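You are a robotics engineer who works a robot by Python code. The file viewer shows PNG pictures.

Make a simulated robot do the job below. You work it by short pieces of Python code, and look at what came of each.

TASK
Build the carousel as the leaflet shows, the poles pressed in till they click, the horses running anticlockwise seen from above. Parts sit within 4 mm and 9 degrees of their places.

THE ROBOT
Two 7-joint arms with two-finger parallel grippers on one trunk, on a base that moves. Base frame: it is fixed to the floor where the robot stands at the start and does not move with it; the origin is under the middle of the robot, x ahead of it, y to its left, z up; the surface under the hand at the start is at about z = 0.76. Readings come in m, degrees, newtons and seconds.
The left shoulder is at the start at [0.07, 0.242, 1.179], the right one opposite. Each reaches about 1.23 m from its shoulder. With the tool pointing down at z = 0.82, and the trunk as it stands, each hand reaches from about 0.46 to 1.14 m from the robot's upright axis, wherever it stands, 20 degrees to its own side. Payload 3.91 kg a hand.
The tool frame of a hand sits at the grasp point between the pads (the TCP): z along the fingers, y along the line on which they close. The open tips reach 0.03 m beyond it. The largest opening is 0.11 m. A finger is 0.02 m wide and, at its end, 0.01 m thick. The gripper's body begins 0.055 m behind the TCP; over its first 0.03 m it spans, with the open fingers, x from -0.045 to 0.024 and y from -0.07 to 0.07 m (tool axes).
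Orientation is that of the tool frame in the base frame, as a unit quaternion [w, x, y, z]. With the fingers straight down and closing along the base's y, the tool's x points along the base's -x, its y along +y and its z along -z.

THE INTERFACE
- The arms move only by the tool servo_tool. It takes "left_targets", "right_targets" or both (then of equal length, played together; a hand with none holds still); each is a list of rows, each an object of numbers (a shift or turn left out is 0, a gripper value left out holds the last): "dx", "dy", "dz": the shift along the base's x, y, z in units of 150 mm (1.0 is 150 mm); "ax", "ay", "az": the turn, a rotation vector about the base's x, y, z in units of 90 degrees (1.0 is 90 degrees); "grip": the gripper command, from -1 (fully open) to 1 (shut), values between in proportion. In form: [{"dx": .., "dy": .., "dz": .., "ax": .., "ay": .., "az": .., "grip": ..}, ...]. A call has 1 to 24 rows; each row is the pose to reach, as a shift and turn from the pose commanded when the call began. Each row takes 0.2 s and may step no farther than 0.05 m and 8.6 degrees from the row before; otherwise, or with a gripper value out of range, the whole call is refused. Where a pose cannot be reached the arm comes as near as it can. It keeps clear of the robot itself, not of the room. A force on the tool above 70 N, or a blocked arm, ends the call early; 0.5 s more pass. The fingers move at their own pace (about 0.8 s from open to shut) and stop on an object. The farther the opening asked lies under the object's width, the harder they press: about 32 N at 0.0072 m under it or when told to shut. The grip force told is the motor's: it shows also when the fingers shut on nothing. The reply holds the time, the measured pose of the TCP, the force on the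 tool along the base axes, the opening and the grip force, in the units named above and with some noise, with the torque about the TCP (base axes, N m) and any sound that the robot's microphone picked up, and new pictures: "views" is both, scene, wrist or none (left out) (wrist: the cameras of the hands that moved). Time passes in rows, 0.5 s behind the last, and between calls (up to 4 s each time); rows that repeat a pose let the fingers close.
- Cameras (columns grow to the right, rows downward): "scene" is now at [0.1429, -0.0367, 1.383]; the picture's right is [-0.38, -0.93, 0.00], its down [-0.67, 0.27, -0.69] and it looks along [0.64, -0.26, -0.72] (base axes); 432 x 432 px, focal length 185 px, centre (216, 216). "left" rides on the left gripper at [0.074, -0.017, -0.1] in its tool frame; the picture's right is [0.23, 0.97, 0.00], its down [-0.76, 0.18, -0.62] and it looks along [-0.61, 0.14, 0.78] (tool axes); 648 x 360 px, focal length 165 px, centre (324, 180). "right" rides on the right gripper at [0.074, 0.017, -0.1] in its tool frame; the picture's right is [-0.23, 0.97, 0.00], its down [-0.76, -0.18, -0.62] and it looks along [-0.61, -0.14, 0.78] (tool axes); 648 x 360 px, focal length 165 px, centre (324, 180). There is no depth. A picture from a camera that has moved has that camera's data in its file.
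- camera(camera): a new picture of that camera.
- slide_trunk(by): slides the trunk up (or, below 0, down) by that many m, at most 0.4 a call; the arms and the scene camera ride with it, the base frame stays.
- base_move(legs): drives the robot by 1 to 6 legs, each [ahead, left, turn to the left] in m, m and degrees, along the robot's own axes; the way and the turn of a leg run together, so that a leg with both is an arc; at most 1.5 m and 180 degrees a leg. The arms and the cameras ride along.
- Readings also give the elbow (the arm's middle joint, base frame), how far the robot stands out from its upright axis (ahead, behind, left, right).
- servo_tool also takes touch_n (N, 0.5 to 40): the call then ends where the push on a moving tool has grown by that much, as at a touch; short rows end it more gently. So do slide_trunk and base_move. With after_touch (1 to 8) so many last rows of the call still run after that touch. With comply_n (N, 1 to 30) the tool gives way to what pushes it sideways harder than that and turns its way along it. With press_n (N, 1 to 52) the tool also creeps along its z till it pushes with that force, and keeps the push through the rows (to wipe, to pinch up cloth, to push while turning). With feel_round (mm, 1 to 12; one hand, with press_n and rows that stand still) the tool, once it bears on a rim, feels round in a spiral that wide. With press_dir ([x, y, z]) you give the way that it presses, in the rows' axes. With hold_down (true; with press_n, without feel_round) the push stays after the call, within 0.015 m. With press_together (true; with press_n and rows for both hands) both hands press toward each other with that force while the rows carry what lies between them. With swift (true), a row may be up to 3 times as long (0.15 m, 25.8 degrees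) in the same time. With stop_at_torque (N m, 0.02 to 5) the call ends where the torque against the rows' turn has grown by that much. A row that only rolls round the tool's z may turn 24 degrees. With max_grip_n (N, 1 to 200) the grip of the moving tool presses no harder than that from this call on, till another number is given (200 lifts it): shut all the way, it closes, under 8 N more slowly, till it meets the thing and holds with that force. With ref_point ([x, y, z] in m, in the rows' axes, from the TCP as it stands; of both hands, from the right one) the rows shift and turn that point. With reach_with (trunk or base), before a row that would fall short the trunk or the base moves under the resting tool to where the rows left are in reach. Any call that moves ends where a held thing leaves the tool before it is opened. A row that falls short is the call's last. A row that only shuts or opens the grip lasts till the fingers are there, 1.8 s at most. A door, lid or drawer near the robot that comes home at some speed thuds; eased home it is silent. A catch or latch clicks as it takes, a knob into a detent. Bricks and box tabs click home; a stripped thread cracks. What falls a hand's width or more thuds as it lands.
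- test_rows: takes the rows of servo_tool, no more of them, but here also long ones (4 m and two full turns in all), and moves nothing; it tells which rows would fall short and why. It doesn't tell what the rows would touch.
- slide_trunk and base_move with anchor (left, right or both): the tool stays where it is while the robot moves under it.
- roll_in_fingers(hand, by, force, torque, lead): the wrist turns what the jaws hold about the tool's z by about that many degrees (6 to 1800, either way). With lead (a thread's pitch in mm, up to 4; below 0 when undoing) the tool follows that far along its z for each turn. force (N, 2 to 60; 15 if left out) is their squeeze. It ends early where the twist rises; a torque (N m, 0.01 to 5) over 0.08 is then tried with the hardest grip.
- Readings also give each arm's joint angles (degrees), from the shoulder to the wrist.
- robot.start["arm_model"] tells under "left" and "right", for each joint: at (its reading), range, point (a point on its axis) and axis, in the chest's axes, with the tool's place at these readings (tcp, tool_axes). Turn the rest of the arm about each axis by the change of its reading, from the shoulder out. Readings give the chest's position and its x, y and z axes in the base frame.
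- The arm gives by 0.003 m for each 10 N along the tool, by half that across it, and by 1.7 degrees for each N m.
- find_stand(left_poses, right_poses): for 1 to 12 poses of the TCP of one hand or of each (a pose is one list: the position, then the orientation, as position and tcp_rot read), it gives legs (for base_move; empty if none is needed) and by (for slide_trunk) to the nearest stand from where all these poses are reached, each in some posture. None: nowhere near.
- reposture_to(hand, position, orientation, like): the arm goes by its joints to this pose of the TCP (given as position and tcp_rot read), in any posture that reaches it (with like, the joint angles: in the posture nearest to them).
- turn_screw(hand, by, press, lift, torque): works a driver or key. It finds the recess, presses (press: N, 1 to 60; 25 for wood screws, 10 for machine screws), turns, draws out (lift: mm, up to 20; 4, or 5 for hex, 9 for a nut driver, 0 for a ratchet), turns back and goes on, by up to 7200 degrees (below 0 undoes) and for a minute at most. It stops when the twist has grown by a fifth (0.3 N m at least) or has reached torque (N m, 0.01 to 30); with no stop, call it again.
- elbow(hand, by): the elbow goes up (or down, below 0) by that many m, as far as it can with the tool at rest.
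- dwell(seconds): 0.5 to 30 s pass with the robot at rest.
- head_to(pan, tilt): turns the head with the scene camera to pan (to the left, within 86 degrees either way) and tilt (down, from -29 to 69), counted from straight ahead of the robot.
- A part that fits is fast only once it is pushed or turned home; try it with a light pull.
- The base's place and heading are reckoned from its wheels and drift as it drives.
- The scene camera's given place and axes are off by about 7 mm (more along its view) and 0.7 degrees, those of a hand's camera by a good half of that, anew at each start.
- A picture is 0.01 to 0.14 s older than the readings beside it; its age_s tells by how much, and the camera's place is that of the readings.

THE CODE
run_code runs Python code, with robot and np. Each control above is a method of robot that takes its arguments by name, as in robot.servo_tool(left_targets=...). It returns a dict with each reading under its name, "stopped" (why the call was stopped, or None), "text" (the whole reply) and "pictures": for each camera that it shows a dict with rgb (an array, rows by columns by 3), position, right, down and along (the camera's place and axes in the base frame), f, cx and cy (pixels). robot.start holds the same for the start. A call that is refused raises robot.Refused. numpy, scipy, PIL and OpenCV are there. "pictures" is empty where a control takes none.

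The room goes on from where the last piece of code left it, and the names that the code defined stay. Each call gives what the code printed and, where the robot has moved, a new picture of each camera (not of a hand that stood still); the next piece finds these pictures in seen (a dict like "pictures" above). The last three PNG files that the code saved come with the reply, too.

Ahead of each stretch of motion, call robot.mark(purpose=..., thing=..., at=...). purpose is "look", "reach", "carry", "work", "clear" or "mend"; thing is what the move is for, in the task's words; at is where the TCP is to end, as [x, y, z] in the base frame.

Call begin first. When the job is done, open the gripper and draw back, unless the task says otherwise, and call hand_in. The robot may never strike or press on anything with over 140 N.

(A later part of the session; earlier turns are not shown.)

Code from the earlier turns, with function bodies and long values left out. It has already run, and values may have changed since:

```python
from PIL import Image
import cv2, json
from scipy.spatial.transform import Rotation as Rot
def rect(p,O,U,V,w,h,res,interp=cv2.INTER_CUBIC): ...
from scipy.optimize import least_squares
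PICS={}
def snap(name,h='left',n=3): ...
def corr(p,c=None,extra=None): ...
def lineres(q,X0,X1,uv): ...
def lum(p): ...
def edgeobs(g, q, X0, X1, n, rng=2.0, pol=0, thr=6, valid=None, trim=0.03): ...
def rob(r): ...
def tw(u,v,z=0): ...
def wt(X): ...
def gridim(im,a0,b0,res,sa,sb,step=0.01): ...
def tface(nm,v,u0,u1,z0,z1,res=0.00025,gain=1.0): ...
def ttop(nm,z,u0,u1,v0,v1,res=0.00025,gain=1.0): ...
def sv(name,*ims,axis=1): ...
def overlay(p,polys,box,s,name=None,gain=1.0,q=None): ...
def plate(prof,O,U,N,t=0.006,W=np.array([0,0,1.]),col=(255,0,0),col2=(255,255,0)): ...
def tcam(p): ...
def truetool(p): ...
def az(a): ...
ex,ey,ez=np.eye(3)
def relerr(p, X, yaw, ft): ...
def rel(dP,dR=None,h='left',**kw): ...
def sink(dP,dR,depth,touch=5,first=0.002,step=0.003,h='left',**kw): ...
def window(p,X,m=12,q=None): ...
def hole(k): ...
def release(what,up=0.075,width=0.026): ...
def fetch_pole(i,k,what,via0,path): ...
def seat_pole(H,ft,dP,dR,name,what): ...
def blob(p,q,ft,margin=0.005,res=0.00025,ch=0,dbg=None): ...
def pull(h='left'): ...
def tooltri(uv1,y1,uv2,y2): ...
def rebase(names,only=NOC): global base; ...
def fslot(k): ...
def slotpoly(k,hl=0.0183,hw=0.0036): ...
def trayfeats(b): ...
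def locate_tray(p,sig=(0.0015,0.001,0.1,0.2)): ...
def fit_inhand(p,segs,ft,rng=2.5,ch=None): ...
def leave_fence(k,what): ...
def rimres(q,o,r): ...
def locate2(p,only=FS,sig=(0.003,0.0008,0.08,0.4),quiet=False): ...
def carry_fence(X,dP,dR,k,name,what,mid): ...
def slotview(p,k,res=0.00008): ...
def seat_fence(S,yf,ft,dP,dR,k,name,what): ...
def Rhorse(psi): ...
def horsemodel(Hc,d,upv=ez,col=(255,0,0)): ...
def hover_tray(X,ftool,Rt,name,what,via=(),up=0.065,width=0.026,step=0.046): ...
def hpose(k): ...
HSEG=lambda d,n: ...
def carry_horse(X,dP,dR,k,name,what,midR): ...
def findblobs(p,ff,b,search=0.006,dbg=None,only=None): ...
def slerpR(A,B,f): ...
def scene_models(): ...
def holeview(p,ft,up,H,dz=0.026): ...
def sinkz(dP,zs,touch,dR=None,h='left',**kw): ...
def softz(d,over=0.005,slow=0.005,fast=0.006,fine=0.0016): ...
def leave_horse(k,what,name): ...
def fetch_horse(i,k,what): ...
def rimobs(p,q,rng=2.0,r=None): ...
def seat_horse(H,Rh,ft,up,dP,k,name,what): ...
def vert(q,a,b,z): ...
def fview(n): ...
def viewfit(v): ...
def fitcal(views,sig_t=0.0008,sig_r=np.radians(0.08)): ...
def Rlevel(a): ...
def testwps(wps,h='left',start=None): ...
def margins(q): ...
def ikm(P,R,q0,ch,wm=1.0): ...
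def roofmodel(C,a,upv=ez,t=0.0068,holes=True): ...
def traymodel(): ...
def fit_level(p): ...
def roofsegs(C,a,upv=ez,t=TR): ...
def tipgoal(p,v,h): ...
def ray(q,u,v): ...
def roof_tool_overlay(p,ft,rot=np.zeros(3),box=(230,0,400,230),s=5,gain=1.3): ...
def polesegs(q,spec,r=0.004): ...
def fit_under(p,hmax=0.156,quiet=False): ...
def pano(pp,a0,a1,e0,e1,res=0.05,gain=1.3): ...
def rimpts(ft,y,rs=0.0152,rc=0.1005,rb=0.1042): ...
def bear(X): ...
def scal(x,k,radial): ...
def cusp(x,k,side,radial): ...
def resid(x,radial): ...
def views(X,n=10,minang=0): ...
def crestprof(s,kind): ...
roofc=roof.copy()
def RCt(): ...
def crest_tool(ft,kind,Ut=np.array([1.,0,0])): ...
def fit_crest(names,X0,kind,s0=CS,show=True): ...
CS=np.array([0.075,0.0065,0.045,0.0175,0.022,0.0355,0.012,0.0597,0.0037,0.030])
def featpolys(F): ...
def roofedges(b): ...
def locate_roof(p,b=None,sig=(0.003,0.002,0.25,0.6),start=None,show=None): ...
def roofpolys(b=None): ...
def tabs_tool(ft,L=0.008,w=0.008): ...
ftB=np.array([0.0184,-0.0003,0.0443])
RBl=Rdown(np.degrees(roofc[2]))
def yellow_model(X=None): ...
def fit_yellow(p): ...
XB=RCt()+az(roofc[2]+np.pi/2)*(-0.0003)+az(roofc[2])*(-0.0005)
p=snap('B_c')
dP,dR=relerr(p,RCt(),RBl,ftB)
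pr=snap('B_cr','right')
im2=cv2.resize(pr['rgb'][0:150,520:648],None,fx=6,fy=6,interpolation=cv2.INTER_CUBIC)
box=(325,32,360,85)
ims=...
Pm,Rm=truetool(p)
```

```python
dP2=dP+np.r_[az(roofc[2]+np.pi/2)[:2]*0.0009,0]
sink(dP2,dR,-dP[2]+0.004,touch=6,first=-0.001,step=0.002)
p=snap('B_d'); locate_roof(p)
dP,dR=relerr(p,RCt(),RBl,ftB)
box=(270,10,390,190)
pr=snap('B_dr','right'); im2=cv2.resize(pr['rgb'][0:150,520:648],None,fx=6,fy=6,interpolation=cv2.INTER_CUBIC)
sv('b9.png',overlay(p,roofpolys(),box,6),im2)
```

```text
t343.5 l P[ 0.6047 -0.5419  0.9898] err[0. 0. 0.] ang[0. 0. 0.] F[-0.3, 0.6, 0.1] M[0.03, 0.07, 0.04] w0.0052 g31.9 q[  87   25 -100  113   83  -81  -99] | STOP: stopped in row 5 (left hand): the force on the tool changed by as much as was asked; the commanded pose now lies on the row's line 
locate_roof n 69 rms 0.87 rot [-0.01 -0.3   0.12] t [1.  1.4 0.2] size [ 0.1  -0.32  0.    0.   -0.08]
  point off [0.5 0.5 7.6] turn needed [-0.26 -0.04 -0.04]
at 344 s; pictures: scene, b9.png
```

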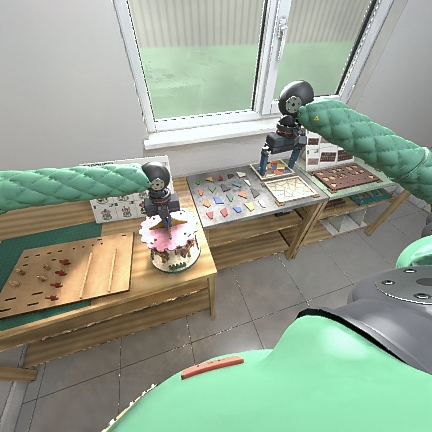

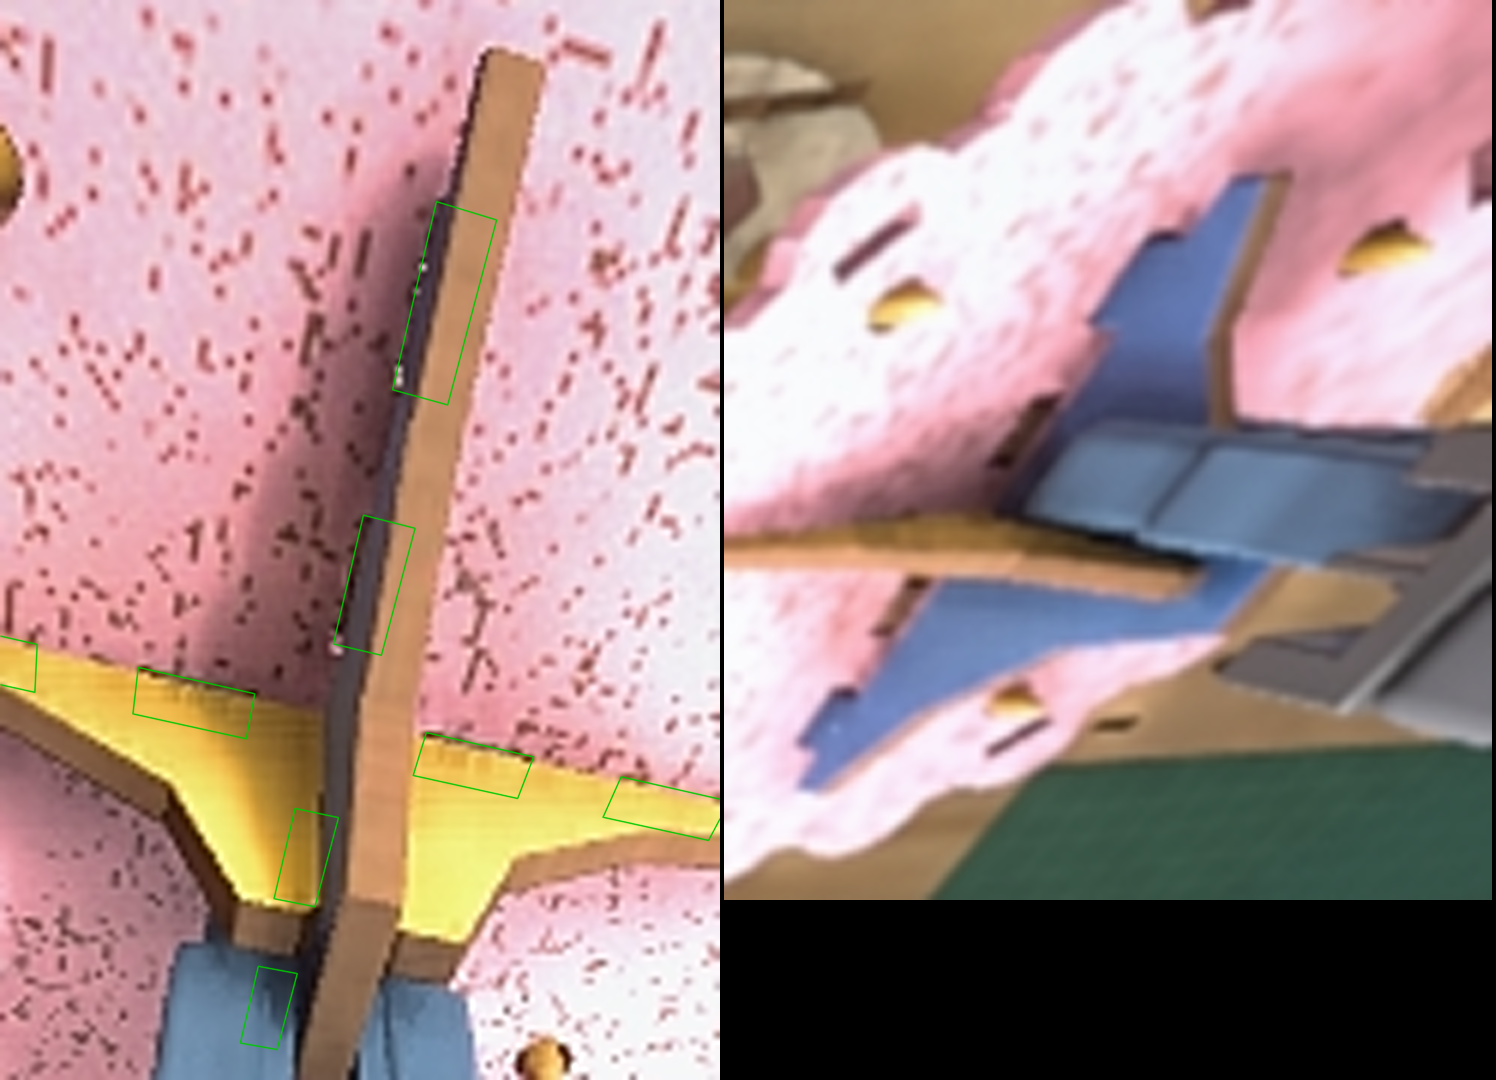

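```python
for nm in ('B_cr','B_dr'):
    pr=PICS[nm]
    try: locate_roof(pr,sig=(0.004,0.004,0.5,0.6))
    except Exception as e: print(e)
    q=corr(pr); print(q['position'].round(3))
    ims=[]
    for nm2,side in ((nm,-1),):
        im=rect(q,RCt()+az(roofc[2]+np.pi/2)*(-0.003)-az(roofc[2])*0.085+ez*0.03,az(roofc[2]),-ez,0.17,0.045,0.0001)
        im=gridim(np.clip(im,0,255).astype(np.uint8),-0.085,0.03,0.0001,1,-1)
    globals()['im_'+nm]=im
sv('b11.png',im_B_cr,im_B_dr,axis=0)
box=(325,32,360,85); p=PICS['B_d']
ims=[overlay(p,[],box,16),overlay(p,roofpolys(),box,16),overlay(p,tabs_tool(ftB,L=0.0085)+crest_tool(ftB,'b'),box,16,q=tcam(p))]
sv('b10.png',*ims)
Pm,Rm=truetool(p)
for s_ in (1,-1):
    X=Pm+Rm@(ftB+[s_*0.0547,0,0.0085])-RCt(); print('tab',s_,'along',round(X@az(roofc[2])*1000-s_*54.7,2),'across',round(X@az(roofc[2]+np.pi/2)*1000,2),'h',round(X[2]*1000,2))
```

```text
locate_roof n 74 rms 0.83 rot [-0.21 -0.65  0.39] t [ 0.8  5.9 -3. ] size [ 0.5   0.15 -0.09 -0.24  0.47]
[ 0.483 -0.925  1.259]
locate_roof n 70 rms 0.81 rot [-0.03 -0.33  0.37] t [ 3.5  4.9 -4. ] size [ 0.59  0.1  -0.02 -0.24  0.54]
[ 0.484 -0.928  1.259]
tab 1 along 0.47 across 0.6 h -1.02
tab -1 along 0.47 across 0.52 h -0.88
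at 344 s; pictures: b11.png, b10.png
```

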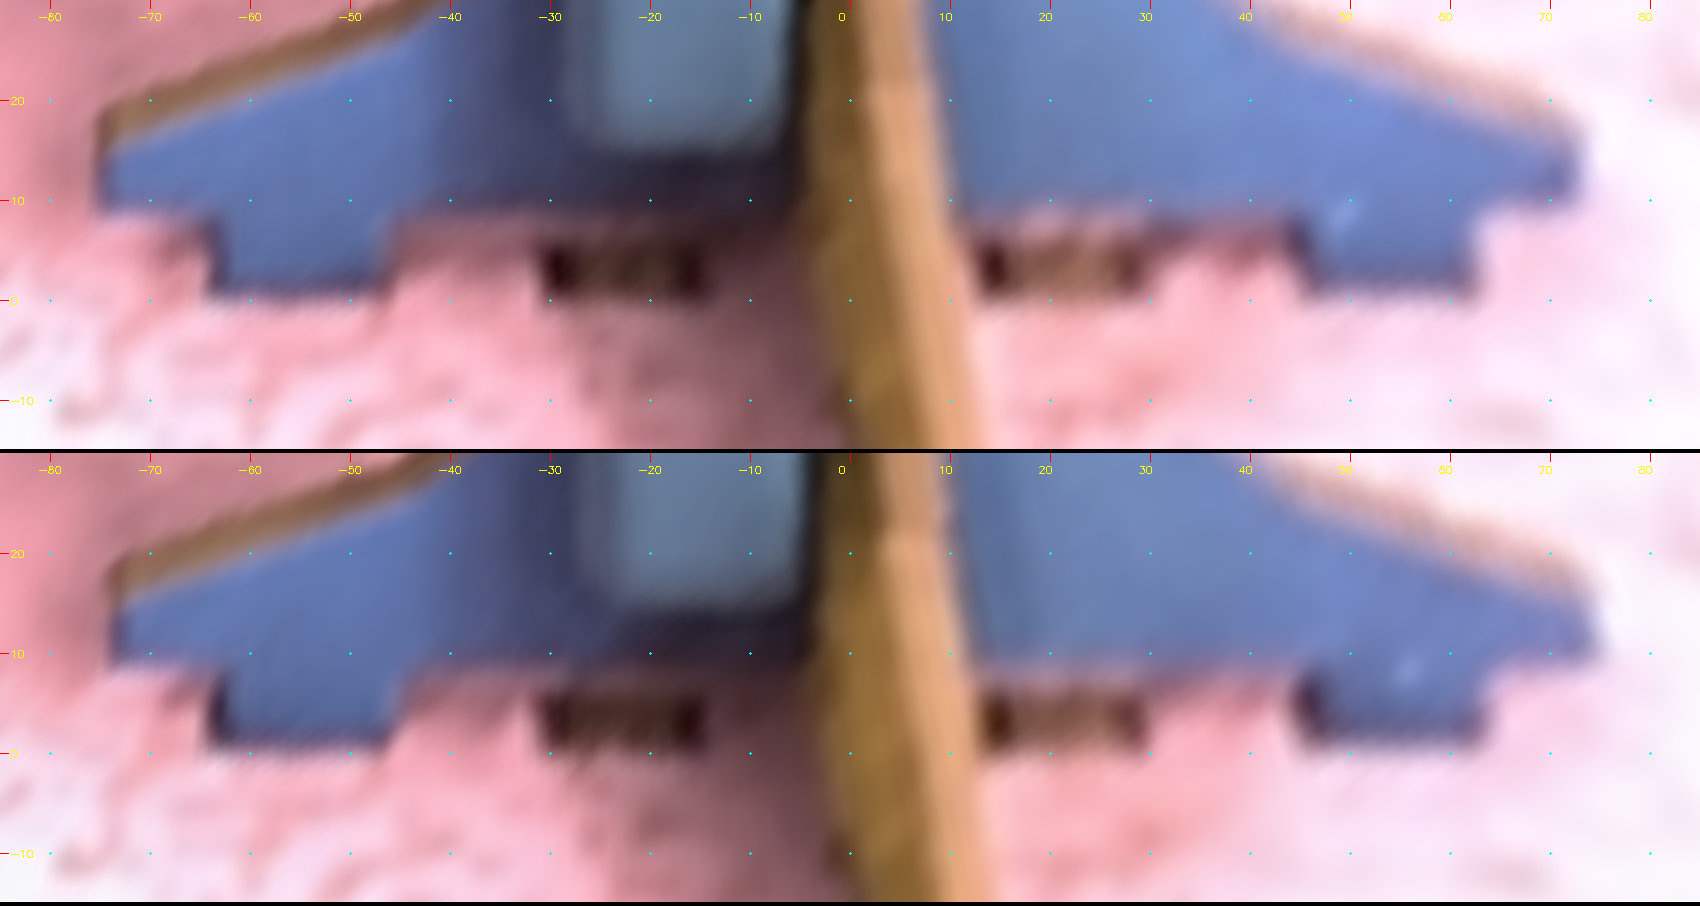

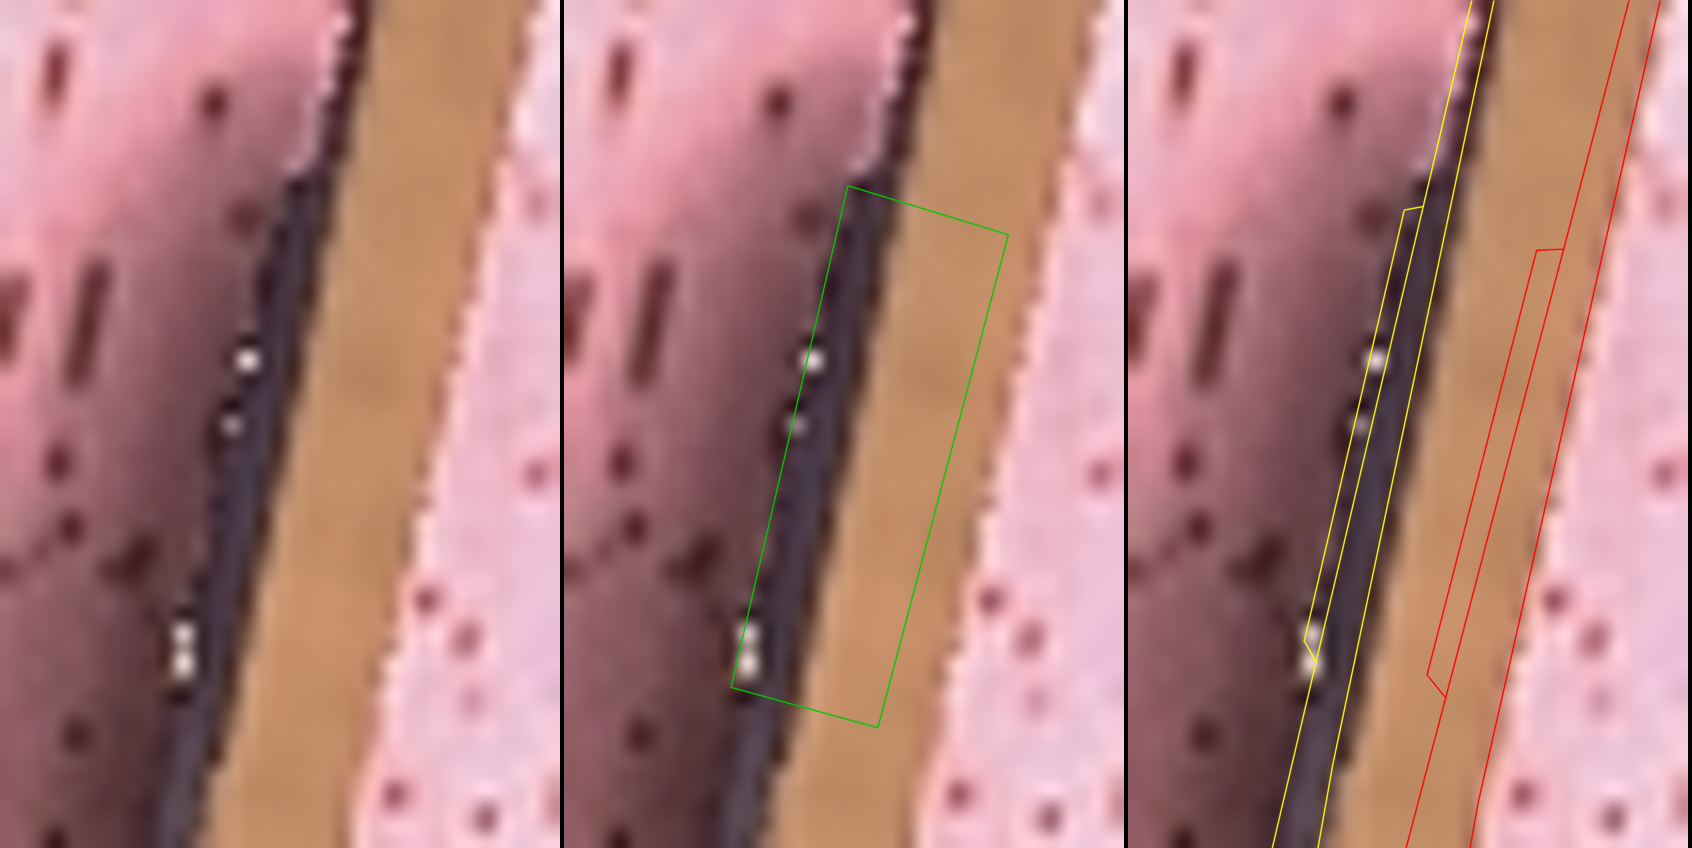

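```python
robot.mark(purpose='mend',thing='blue crest',at=(RCt()-RBl@ftB).round(3).tolist())
ftB=np.array([0.0185,-0.0001,0.0443])
p=PICS['B_d']; dP,dR=relerr(p,RCt(),RBl,ftB)
rel([dP[0]*1.2,dP[1]*1.2,0.0018],dR,step=0.003)
p=snap('B_e'); locate_roof(p)
dP,dR=relerr(p,RCt(),RBl,ftB)
def tabrep(p,ft,R=None):
    Pm,Rm=truetool(p)
    for s_ in (1,-1):
        X=Pm+Rm@(ft+[s_*0.0547,0,0.0085])-RCt(); print('  tab',s_,'along',round(X@az(roofc[2])*1000-s_*54.7,2),'across',round(X@az(roofc[2]+np.pi/2)*1000,2),'h',round(X[2]*1000,2))
tabrep(p,ftB)
box=(325,32,360,85)
ims=[overlay(p,[],box,16),overlay(p,roofpolys(),box,16),overlay(p,tabs_tool(ftB,L=0.0085)+crest_tool(ftB,'b'),box,16,q=tcam(p))]
sv('b10.png',*ims)
```

```text
point off [0.6 0.2 7.5] turn needed [-0.26 -0.04 -0.04]
t344.0 l P[ 0.6051 -0.5423  0.9923] err[ 1.2 -0.4  0.7] ang[ 0.25 -0.07 -0.07] F[0.0, 0.4, -1.0] M[-0.03, -0.01, -0.03] w0.0052 g32.1 q[  87   25 -100  113   83  -81  -98]  
locate_roof n 69 rms 0.8 rot [ 0.06 -0.28  0.06] t [ 1.   1.  -0.1] size [ 0.1  -0.35  0.    0.   -0.07]
  point off [-0.3  0.1  9.7] turn needed [-0.31  0.02 -0.02]
  tab 1 along -0.31 across 0.1 h 1.21
  tab -1 along -0.31 across 0.07 h 1.24
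at 344 s; pictures: scene, b10.png
```

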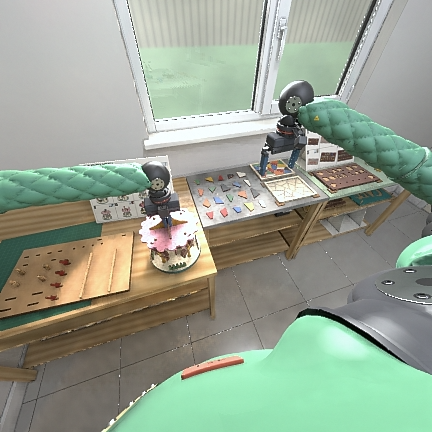

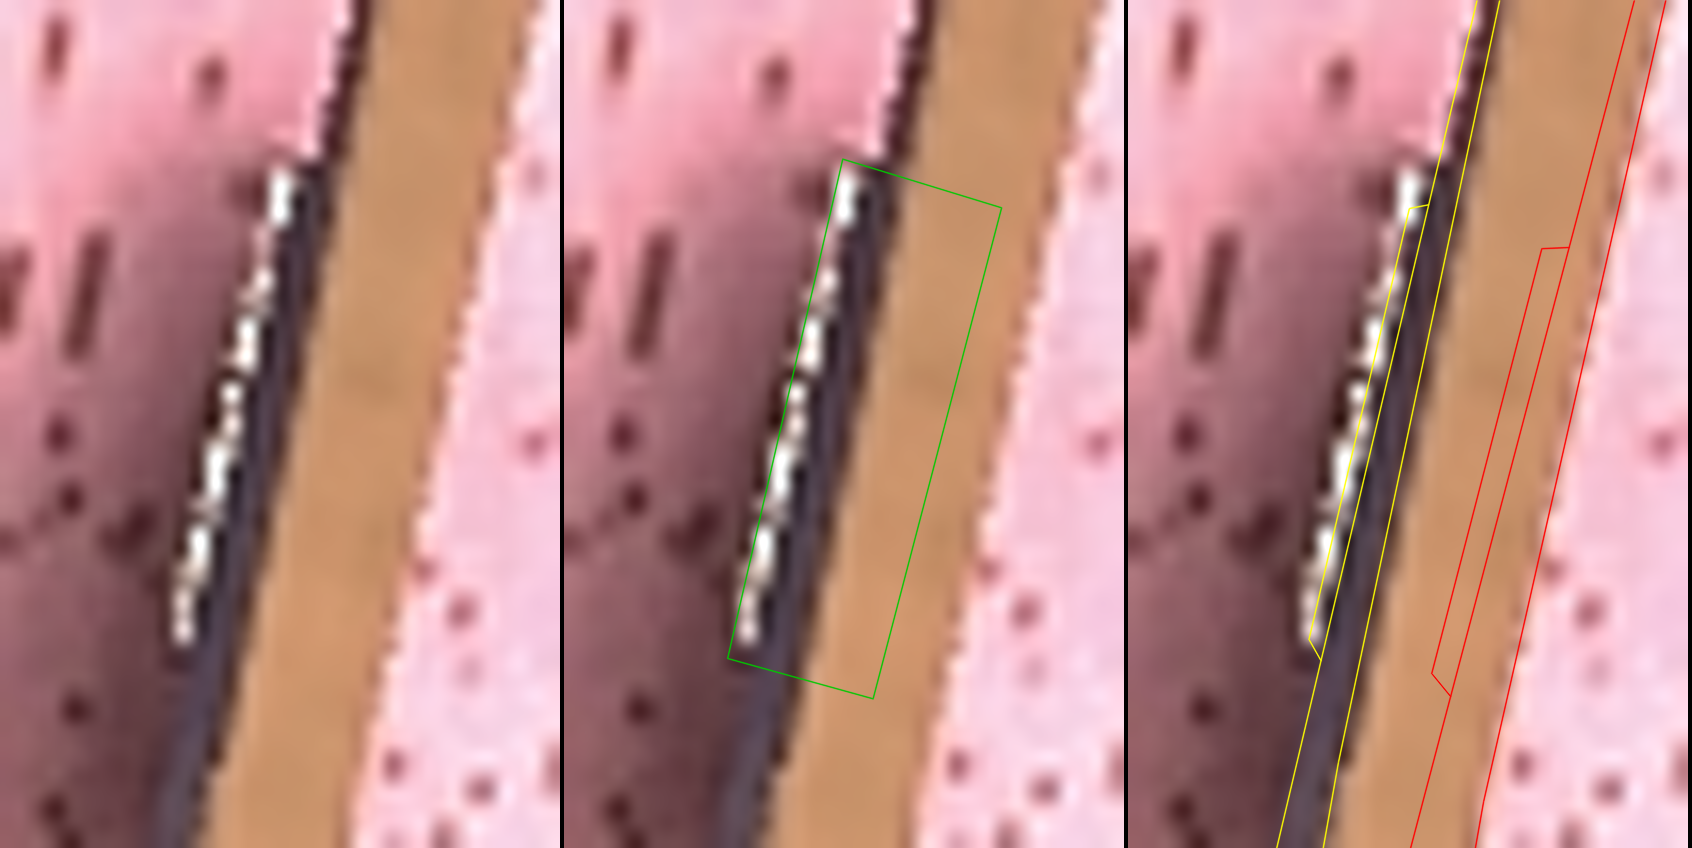

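```python
robot.mark(purpose='carry',thing='blue crest',at=(RCt()-RBl@ftB).round(3).tolist())
sink([0.0001,0,0],None,-dP[2]+0.004,touch=7,first=0.002,step=0.002)
p=snap('B_f'); locate_roof(p)
dP,dR=relerr(p,RCt(),RBl,ftB); tabrep(p,ftB)
box=(270,10,390,190)
pr=snap('B_fr','right'); im2=cv2.resize(pr['rgb'][0:150,520:648],None,fx=6,fy=6,interpolation=cv2.INTER_CUBIC)
sv('b9.png',overlay(p,roofpolys(),box,6),im2)
```

```text
t345.3 l P[ 0.6061 -0.5424  0.9909] err[0. 0. 0.] ang[0. 0. 0.] F[0.2, -0.6, -0.1] M[0.0, -0.09, 0.03] w0.0052 g32.1 q[  87   25 -100  113   83  -81  -98] | STOP: stopped in row 4 (left hand): the force on the tool changed by as much as was asked; the commanded pose now lies on the row's line 
locate_roof n 71 rms 0.83 rot [-0.06 -0.27  0.14] t [ 0.6  0.8 -0.8] size [ 0.06 -0.39  0.    0.   -0.05]
  point off [0.2 0.3 8.3] turn needed [-0.23  0.18 -0.1 ]
  tab 1 along 0.23 across 0.47 h -0.04
  tab -1 along 0.23 across 0.27 h -0.33
at 345 s; pictures: scene, b9.png
```

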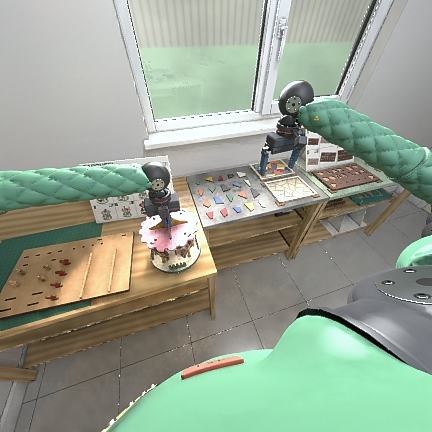

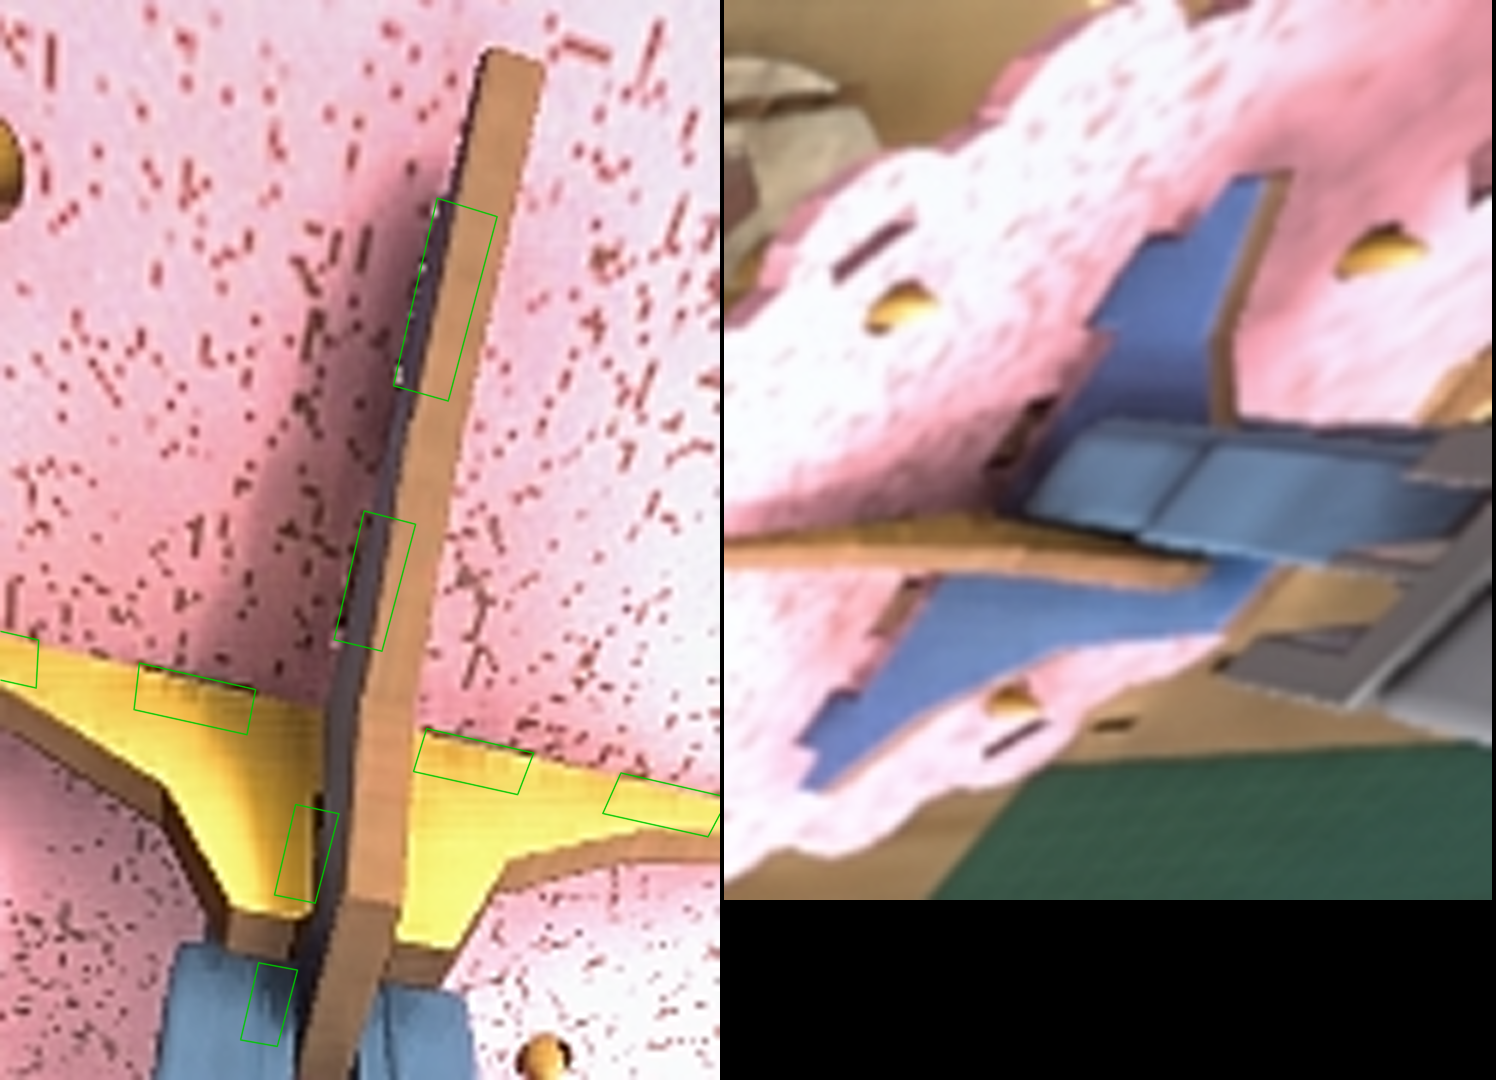

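```python
def fit_crest_hand(p,ft,kind='b'):
    q=tcam(p); g=lum(p); pf=crestprof(CS,kind); x=np.zeros(6)
    def W(x,side):
        X=ft+np.c_[pf[:,0]+x[4],np.zeros(len(pf)),-pf[:,1]+x[5]]
        X[:,1]=x[0]+x[1]*X[:,0]+x[2]*(X[:,2]-0.02)+side*(0.003+x[3]); return X
    segs=[(i,s_) for i in (4,5,6,7) for s_ in (1,-1)]+[(2,-1)]
    for rng in (1.3,0.9):
        obs=[]
        for i,s_ in segs:
            w=W(x,s_); L=np.linalg.norm(w[i+1]-w[i])
            o=edgeobs(g,q,w[i],w[i+1],max(1,int(L/0.006)),rng,0,8,trim=0.1)
            if i==2 and len(o): o=o[(o[:,1]<0.55)|(o[:,0]>0.85)]
            if len(o): obs.append((i,s_,o))
        def f(x):
            R=[]
            for i,s_,o in obs:
                w=W(x,s_); a,b=w[i],w[i+1]; R.append(lineres(q,a+(b-a)*o[:,:1],a+(b-a)*o[:,1:2],o[:,2:4]))
            return np.r_[rob(np.concatenate(R)/0.2),x/[0.001,0.02,0.02,0.0004,0.0002,0.0002]]
        s=least_squares(f,x,x_scale=0.001); x=s.x
    print('y0 %.2f yaw %.2f roll %.2f half-thick %.2f'%(x[0]*1000,np.degrees(x[1]),np.degrees(x[2]),3+x[3]*1000),'tabs y',[round((x[0]+x[1]*(ft[0]+s_*0.0547)+x[2]*(ft[2]+0.008-0.02))*1000,2) for s_ in (1,-1)],'rms',np.sqrt((f(x)**2).mean()).round(2),[len(o[2]) for o in obs])
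    return x
for nm in ('B_g','B_l','B_a','B_b','B_c','B_d','B_e','B_f'): print(nm,end=' '); fit_crest_hand(PICS[nm],ftB)
ims=[]
for nm in ('B_cr','B_dr','B_fr'):
    pr=PICS[nm]; locate_roof(pr,sig=(0.004,0.004,0.5,0.6)); q=corr(pr)
    im=rect(q,RCt()+az(roofc[2]+np.pi/2)*(-0.003)-az(roofc[2])*0.085+ez*0.02,az(roofc[2]),-ez,0.17,0.028,0.0001)
    ims.append(gridim(np.clip(im,0,255).astype(np.uint8),-0.085,0.02,0.0001,1,-1))
sv('b11.png',*ims,axis=0)
```

```text
B_g y0 -0.10 yaw -0.09 roll -0.02 half-thick 3.00 tabs y [np.float64(-0.23), np.float64(-0.05)] rms 0.74 [4, 2, 4, 3, 3, 4, 1, 2]
B_l y0 0.03 yaw -0.21 roll 0.10 half-thick 2.99 tabs y [np.float64(-0.18), np.float64(0.22)] rms 0.43 [5, 5, 4, 4, 4, 4, 1, 2, 6]
B_a y0 -0.12 yaw 0.16 roll -0.18 half-thick 2.84 tabs y [np.float64(-0.02), np.float64(-0.33)] rms 0.64 [5, 5, 4, 4, 4, 4, 1, 2, 5]
B_b y0 -0.15 yaw 0.22 roll -0.20 half-thick 2.84 tabs y [np.float64(0.03), np.float64(-0.4)] rms 0.55 [5, 5, 4, 4, 2, 4, 1, 2, 6]
B_c y0 -0.13 yaw 0.19 roll -0.15 half-thick 2.88 tabs y [np.float64(0.03), np.float64(-0.33)] rms 0.58 [5, 5, 4, 4, 4, 4, 2, 2, 5]
B_d y0 0.09 yaw 0.00 roll 0.08 half-thick 2.88 tabs y [np.float64(0.13), np.float64(0.13)] rms 0.56 [5, 5, 4, 4, 4, 4, 1, 2, 5]
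B_e y0 -0.08 yaw 0.18 roll -0.11 half-thick 2.86 tabs y [np.float64(0.08), np.float64(-0.25)] rms 0.59 [5, 5, 4, 4, 4, 4, 2, 2, 3]
B_f y0 0.05 yaw 0.04 roll 0.05 half-thick 2.87 tabs y [np.float64(0.14), np.float64(0.05)] rms 0.62 [5, 5, 4, 4, 4, 4, 2, 2, 5]
locate_roof n 74 rms 0.83 rot [-0.21 -0.65  0.39] t [ 0.8  5.9 -3. ] size [ 0.5   0.15 -0.09 -0.24  0.47]
locate_roof n 70 rms 0.81 rot [-0.03 -0.33  0.37] t [ 3.5  4.9 -4. ] size [ 0.59  0.1  -0.02 -0.24  0.54]
locate_roof n 73 rms 0.76 rot [-0.17 -0.45  0.34] t [ 2.9  4.3 -2.9] size [ 0.52  0.14 -0.01 -0.31  0.53]
at 345 s; pictures: b11.png
```

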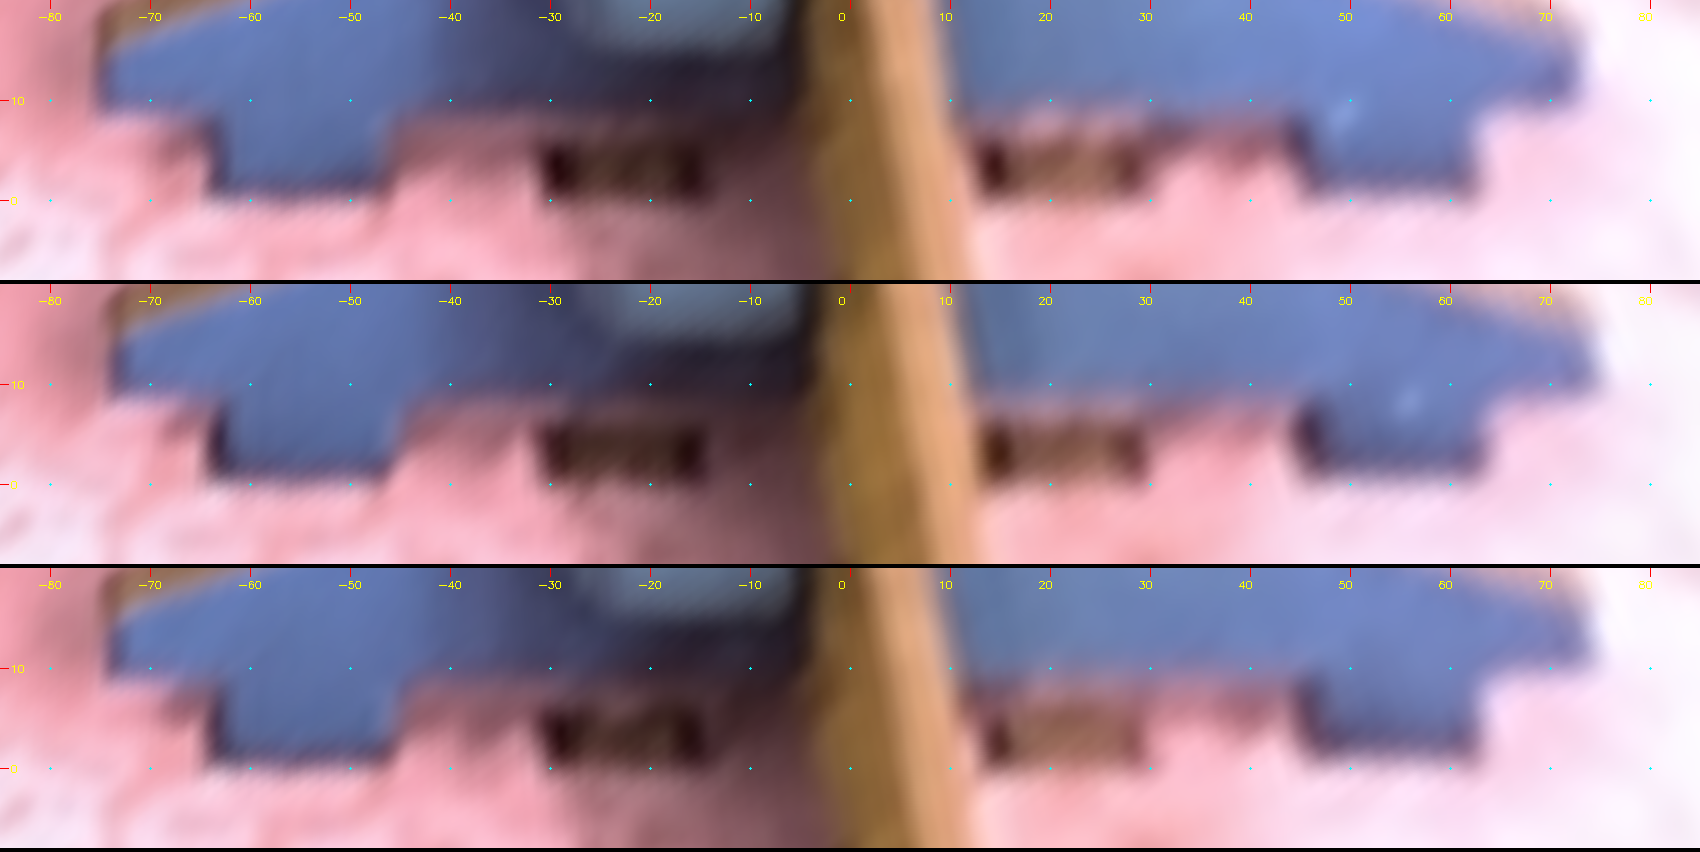

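```python
ftB=np.array([0.0186,0.0,0.0443])
p=PICS['B_f']; dP,dR=relerr(p,RCt(),RBl,ftB)
sh=az(roofc[2])*(-0.00055)+az(roofc[2]+np.pi/2)*(-0.00035)
sink(sh,Rot.from_rotvec([0,0,np.radians(-0.05)]).as_matrix(),-dP[2]+0.004,touch=7,first=-0.001,step=0.0015)
p=snap('B_h2'); locate_roof(p)
dP,dR=relerr(p,RCt(),RBl,ftB); tabrep(p,ftB)
box=(270,10,390,190)
pr=snap('B_hr','right'); im2=cv2.resize(pr['rgb'][0:150,520:648],None,fx=6,fy=6,interpolation=cv2.INTER_CUBIC)
sv('b9.png',overlay(p,roofpolys(),box,6),im2)
```

```text
point off [0.3 0.2 8.3] turn needed [-0.23  0.18 -0.1 ]
t348.1 l P[ 0.6056 -0.5424  0.983 ] err[0. 0. 0.] ang[0. 0. 0.] F[-0.6, 0.1, 1.3] M[0.0, -0.01, 0.01] w0.0052 g31.9 q[  87   25 -100  113   82  -81  -99] | STOP: stopped in row 10 (left hand): the force on the tool changed by as much as was asked; the commanded pose now lies on the row's lin 
locate_roof n 72 rms 0.8 rot [-0.04 -0.24 -0.02] t [0.6 2.  0.2] size [ 0.07 -0.39  0.    0.   -0.1 ]
  point off [ 0.  -0.3 -0.1] turn needed [-0.25 -0.01  0.05]
  tab 1 along 0.03 across -0.28 h -8.63
  tab -1 along 0.03 across -0.18 h -8.56
at 348 s; pictures: scene, left, b9.png
```

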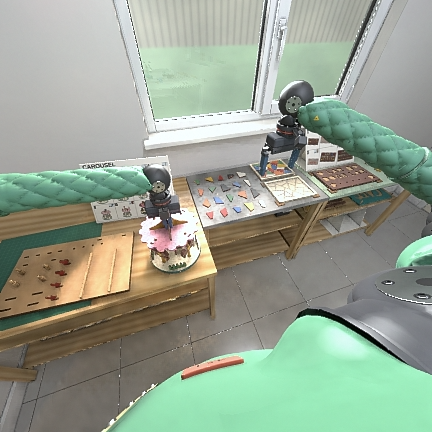

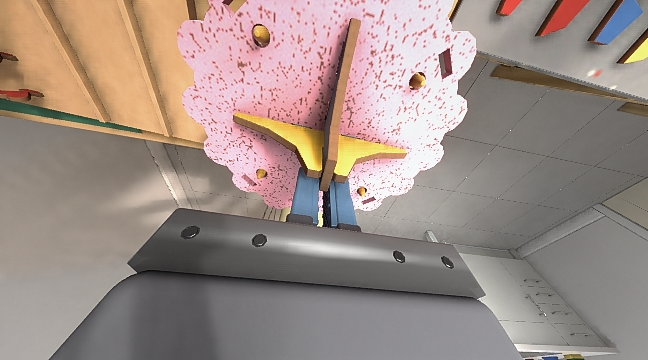

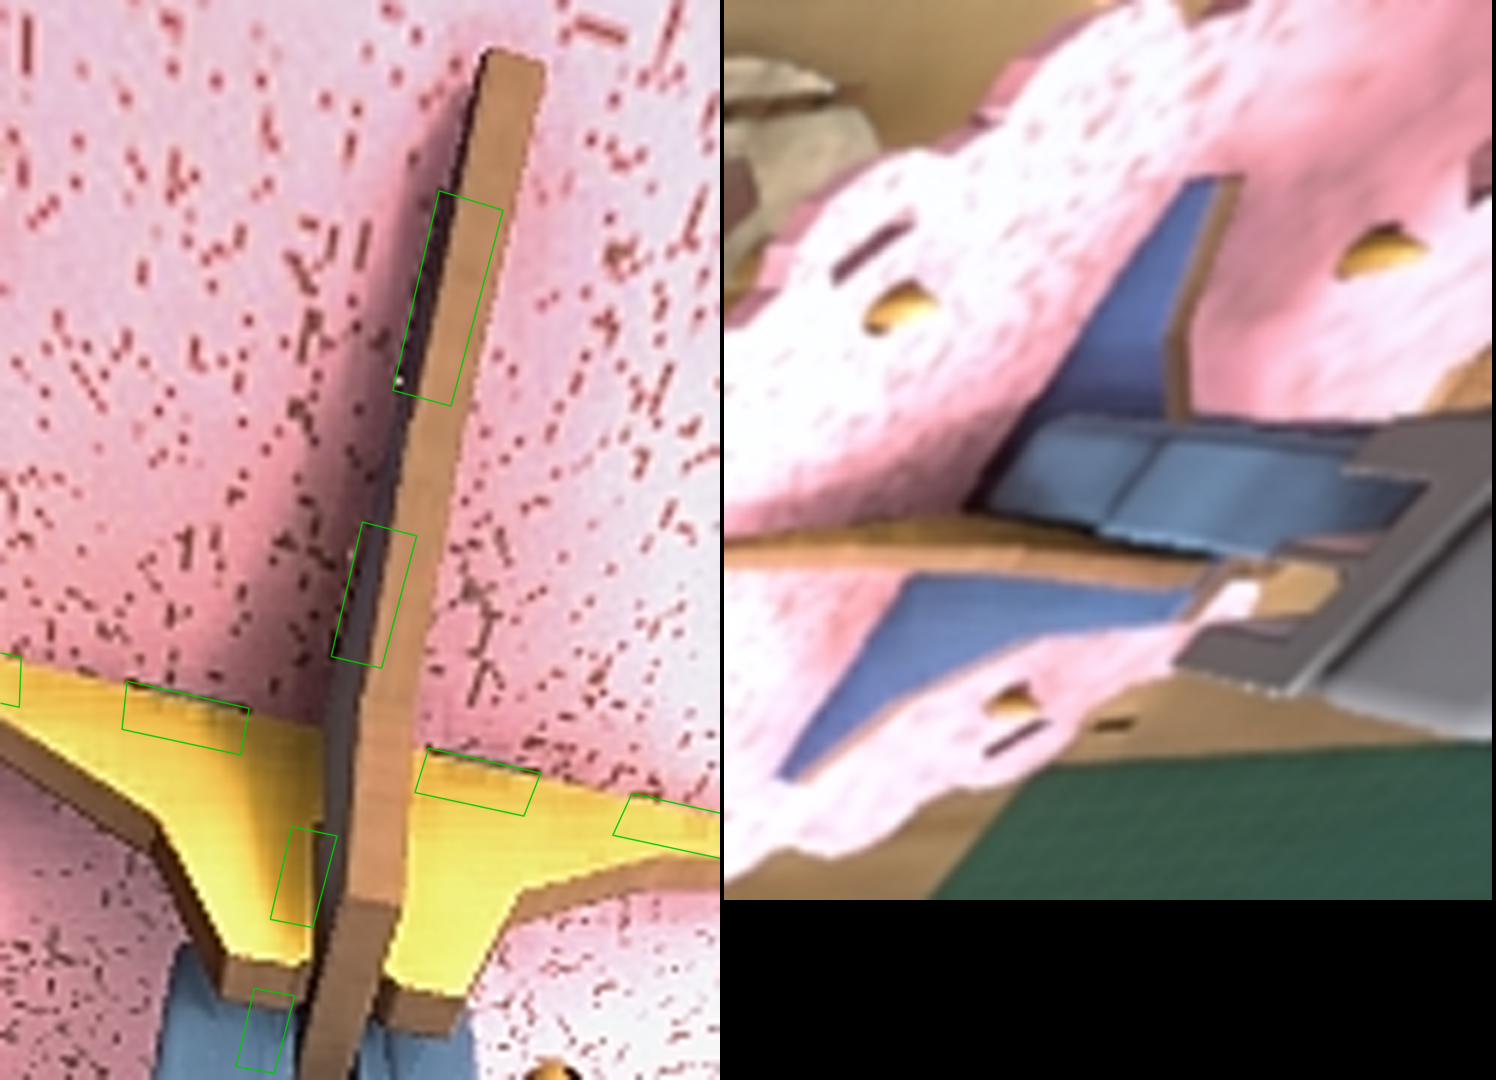

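```python
HV=[0.2745,0.2245,0.1745,0.1245]
for v in HV:
    print(v); views(np.array([tw(0.197,v,0),tw(0.23,v,0),tw(0.2135,v,0.033)]),7)
```

```text
0.2745
(0.135, 'F1_g', [225.0, 218.0, 133.0], True)
(0.188, 'F1_h', [222.0, 220.0, 190.0], True)
(0.209, 'H0_g', [128.0, 194.0, 183.0], True)
(0.231, 'H1_g', [129.0, 145.0, 183.0], True)
(0.239, 'F0_h', [54.0, 291.0, 189.0], True)
(0.257, 'H0_h', [124.0, 194.0, 238.0], True)
(0.277, 'H1_h', [123.0, 143.0, 237.0], True)
0.2245
(0.123, 'F1_g', [225.0, 218.0, 133.0], True)
(0.18, 'F1_h', [222.0, 220.0, 190.0], True)
(0.195, 'H0_g', [128.0, 194.0, 183.0], True)
(0.208, 'H1_g', [129.0, 145.0, 183.0], True)
(0.246, 'H0_h', [124.0, 194.0, 238.0], True)
(0.248, 'F0_h', [54.0, 291.0, 189.0], True)
(0.257, 'H1_h', [123.0, 143.0, 237.0], True)
0.1745
(0.13, 'F1_g', [225.0, 218.0, 133.0], True)
(0.185, 'F1_h', [222.0, 220.0, 190.0], True)
(0.194, 'H0_g', [128.0, 194.0, 183.0], True)
(0.194, 'H1_g', [129.0, 145.0, 183.0], True)
(0.244, 'H0_h', [124.0, 194.0, 238.0], True)
(0.246, 'H1_h', [123.0, 143.0, 237.0], True)
(0.252, 'P2_g', [183.0, 61.0, 234.0], True)
0.1245
(0.193, 'H1_g', [129.0, 145.0, 183.0], True)
(0.203, 'F1_h', [222.0, 220.0, 190.0], True)
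(0.205, 'H0_g', [128.0, 194.0, 183.0], True)
(0.234, 'P2_g', [183.0, 61.0, 234.0], True)
(0.244, 'P3_g', [144.0, 58.0, 235.0], True)
(0.245, 'H1_h', [123.0, 143.0, 237.0], True)
(0.253, 'H0_h', [124.0, 194.0, 238.0], True)
at 348 s; pictures: none, as the robot has not moved
```

```python
rows=[]
for v in HV:
    ims=[]
    for nm in ('F1_g','F1_h','H0_g','H1_g','P2_g','R6'[:0] or 'Y_l'):
        side=np.sign(wt(corr(PICS[nm])['position'])[1]-v)
        ims.append(tface(nm,v+0.003*side,0.19,0.24,-0.005,0.042,res=0.00017,gain=1.3))
    rows.append(np.concatenate(ims,1))
sv('h1.png',*rows,axis=0)
Image.fromarray(np.concatenate([ttop(nm,0.033,0.17,0.26,0.10,0.30,res=0.0002,gain=1.2) for nm in ('F1_g','F1_h','H0_g')],1)).save('h2.png')
```

```text
at 348 s; pictures: h1.png, h2.png
```

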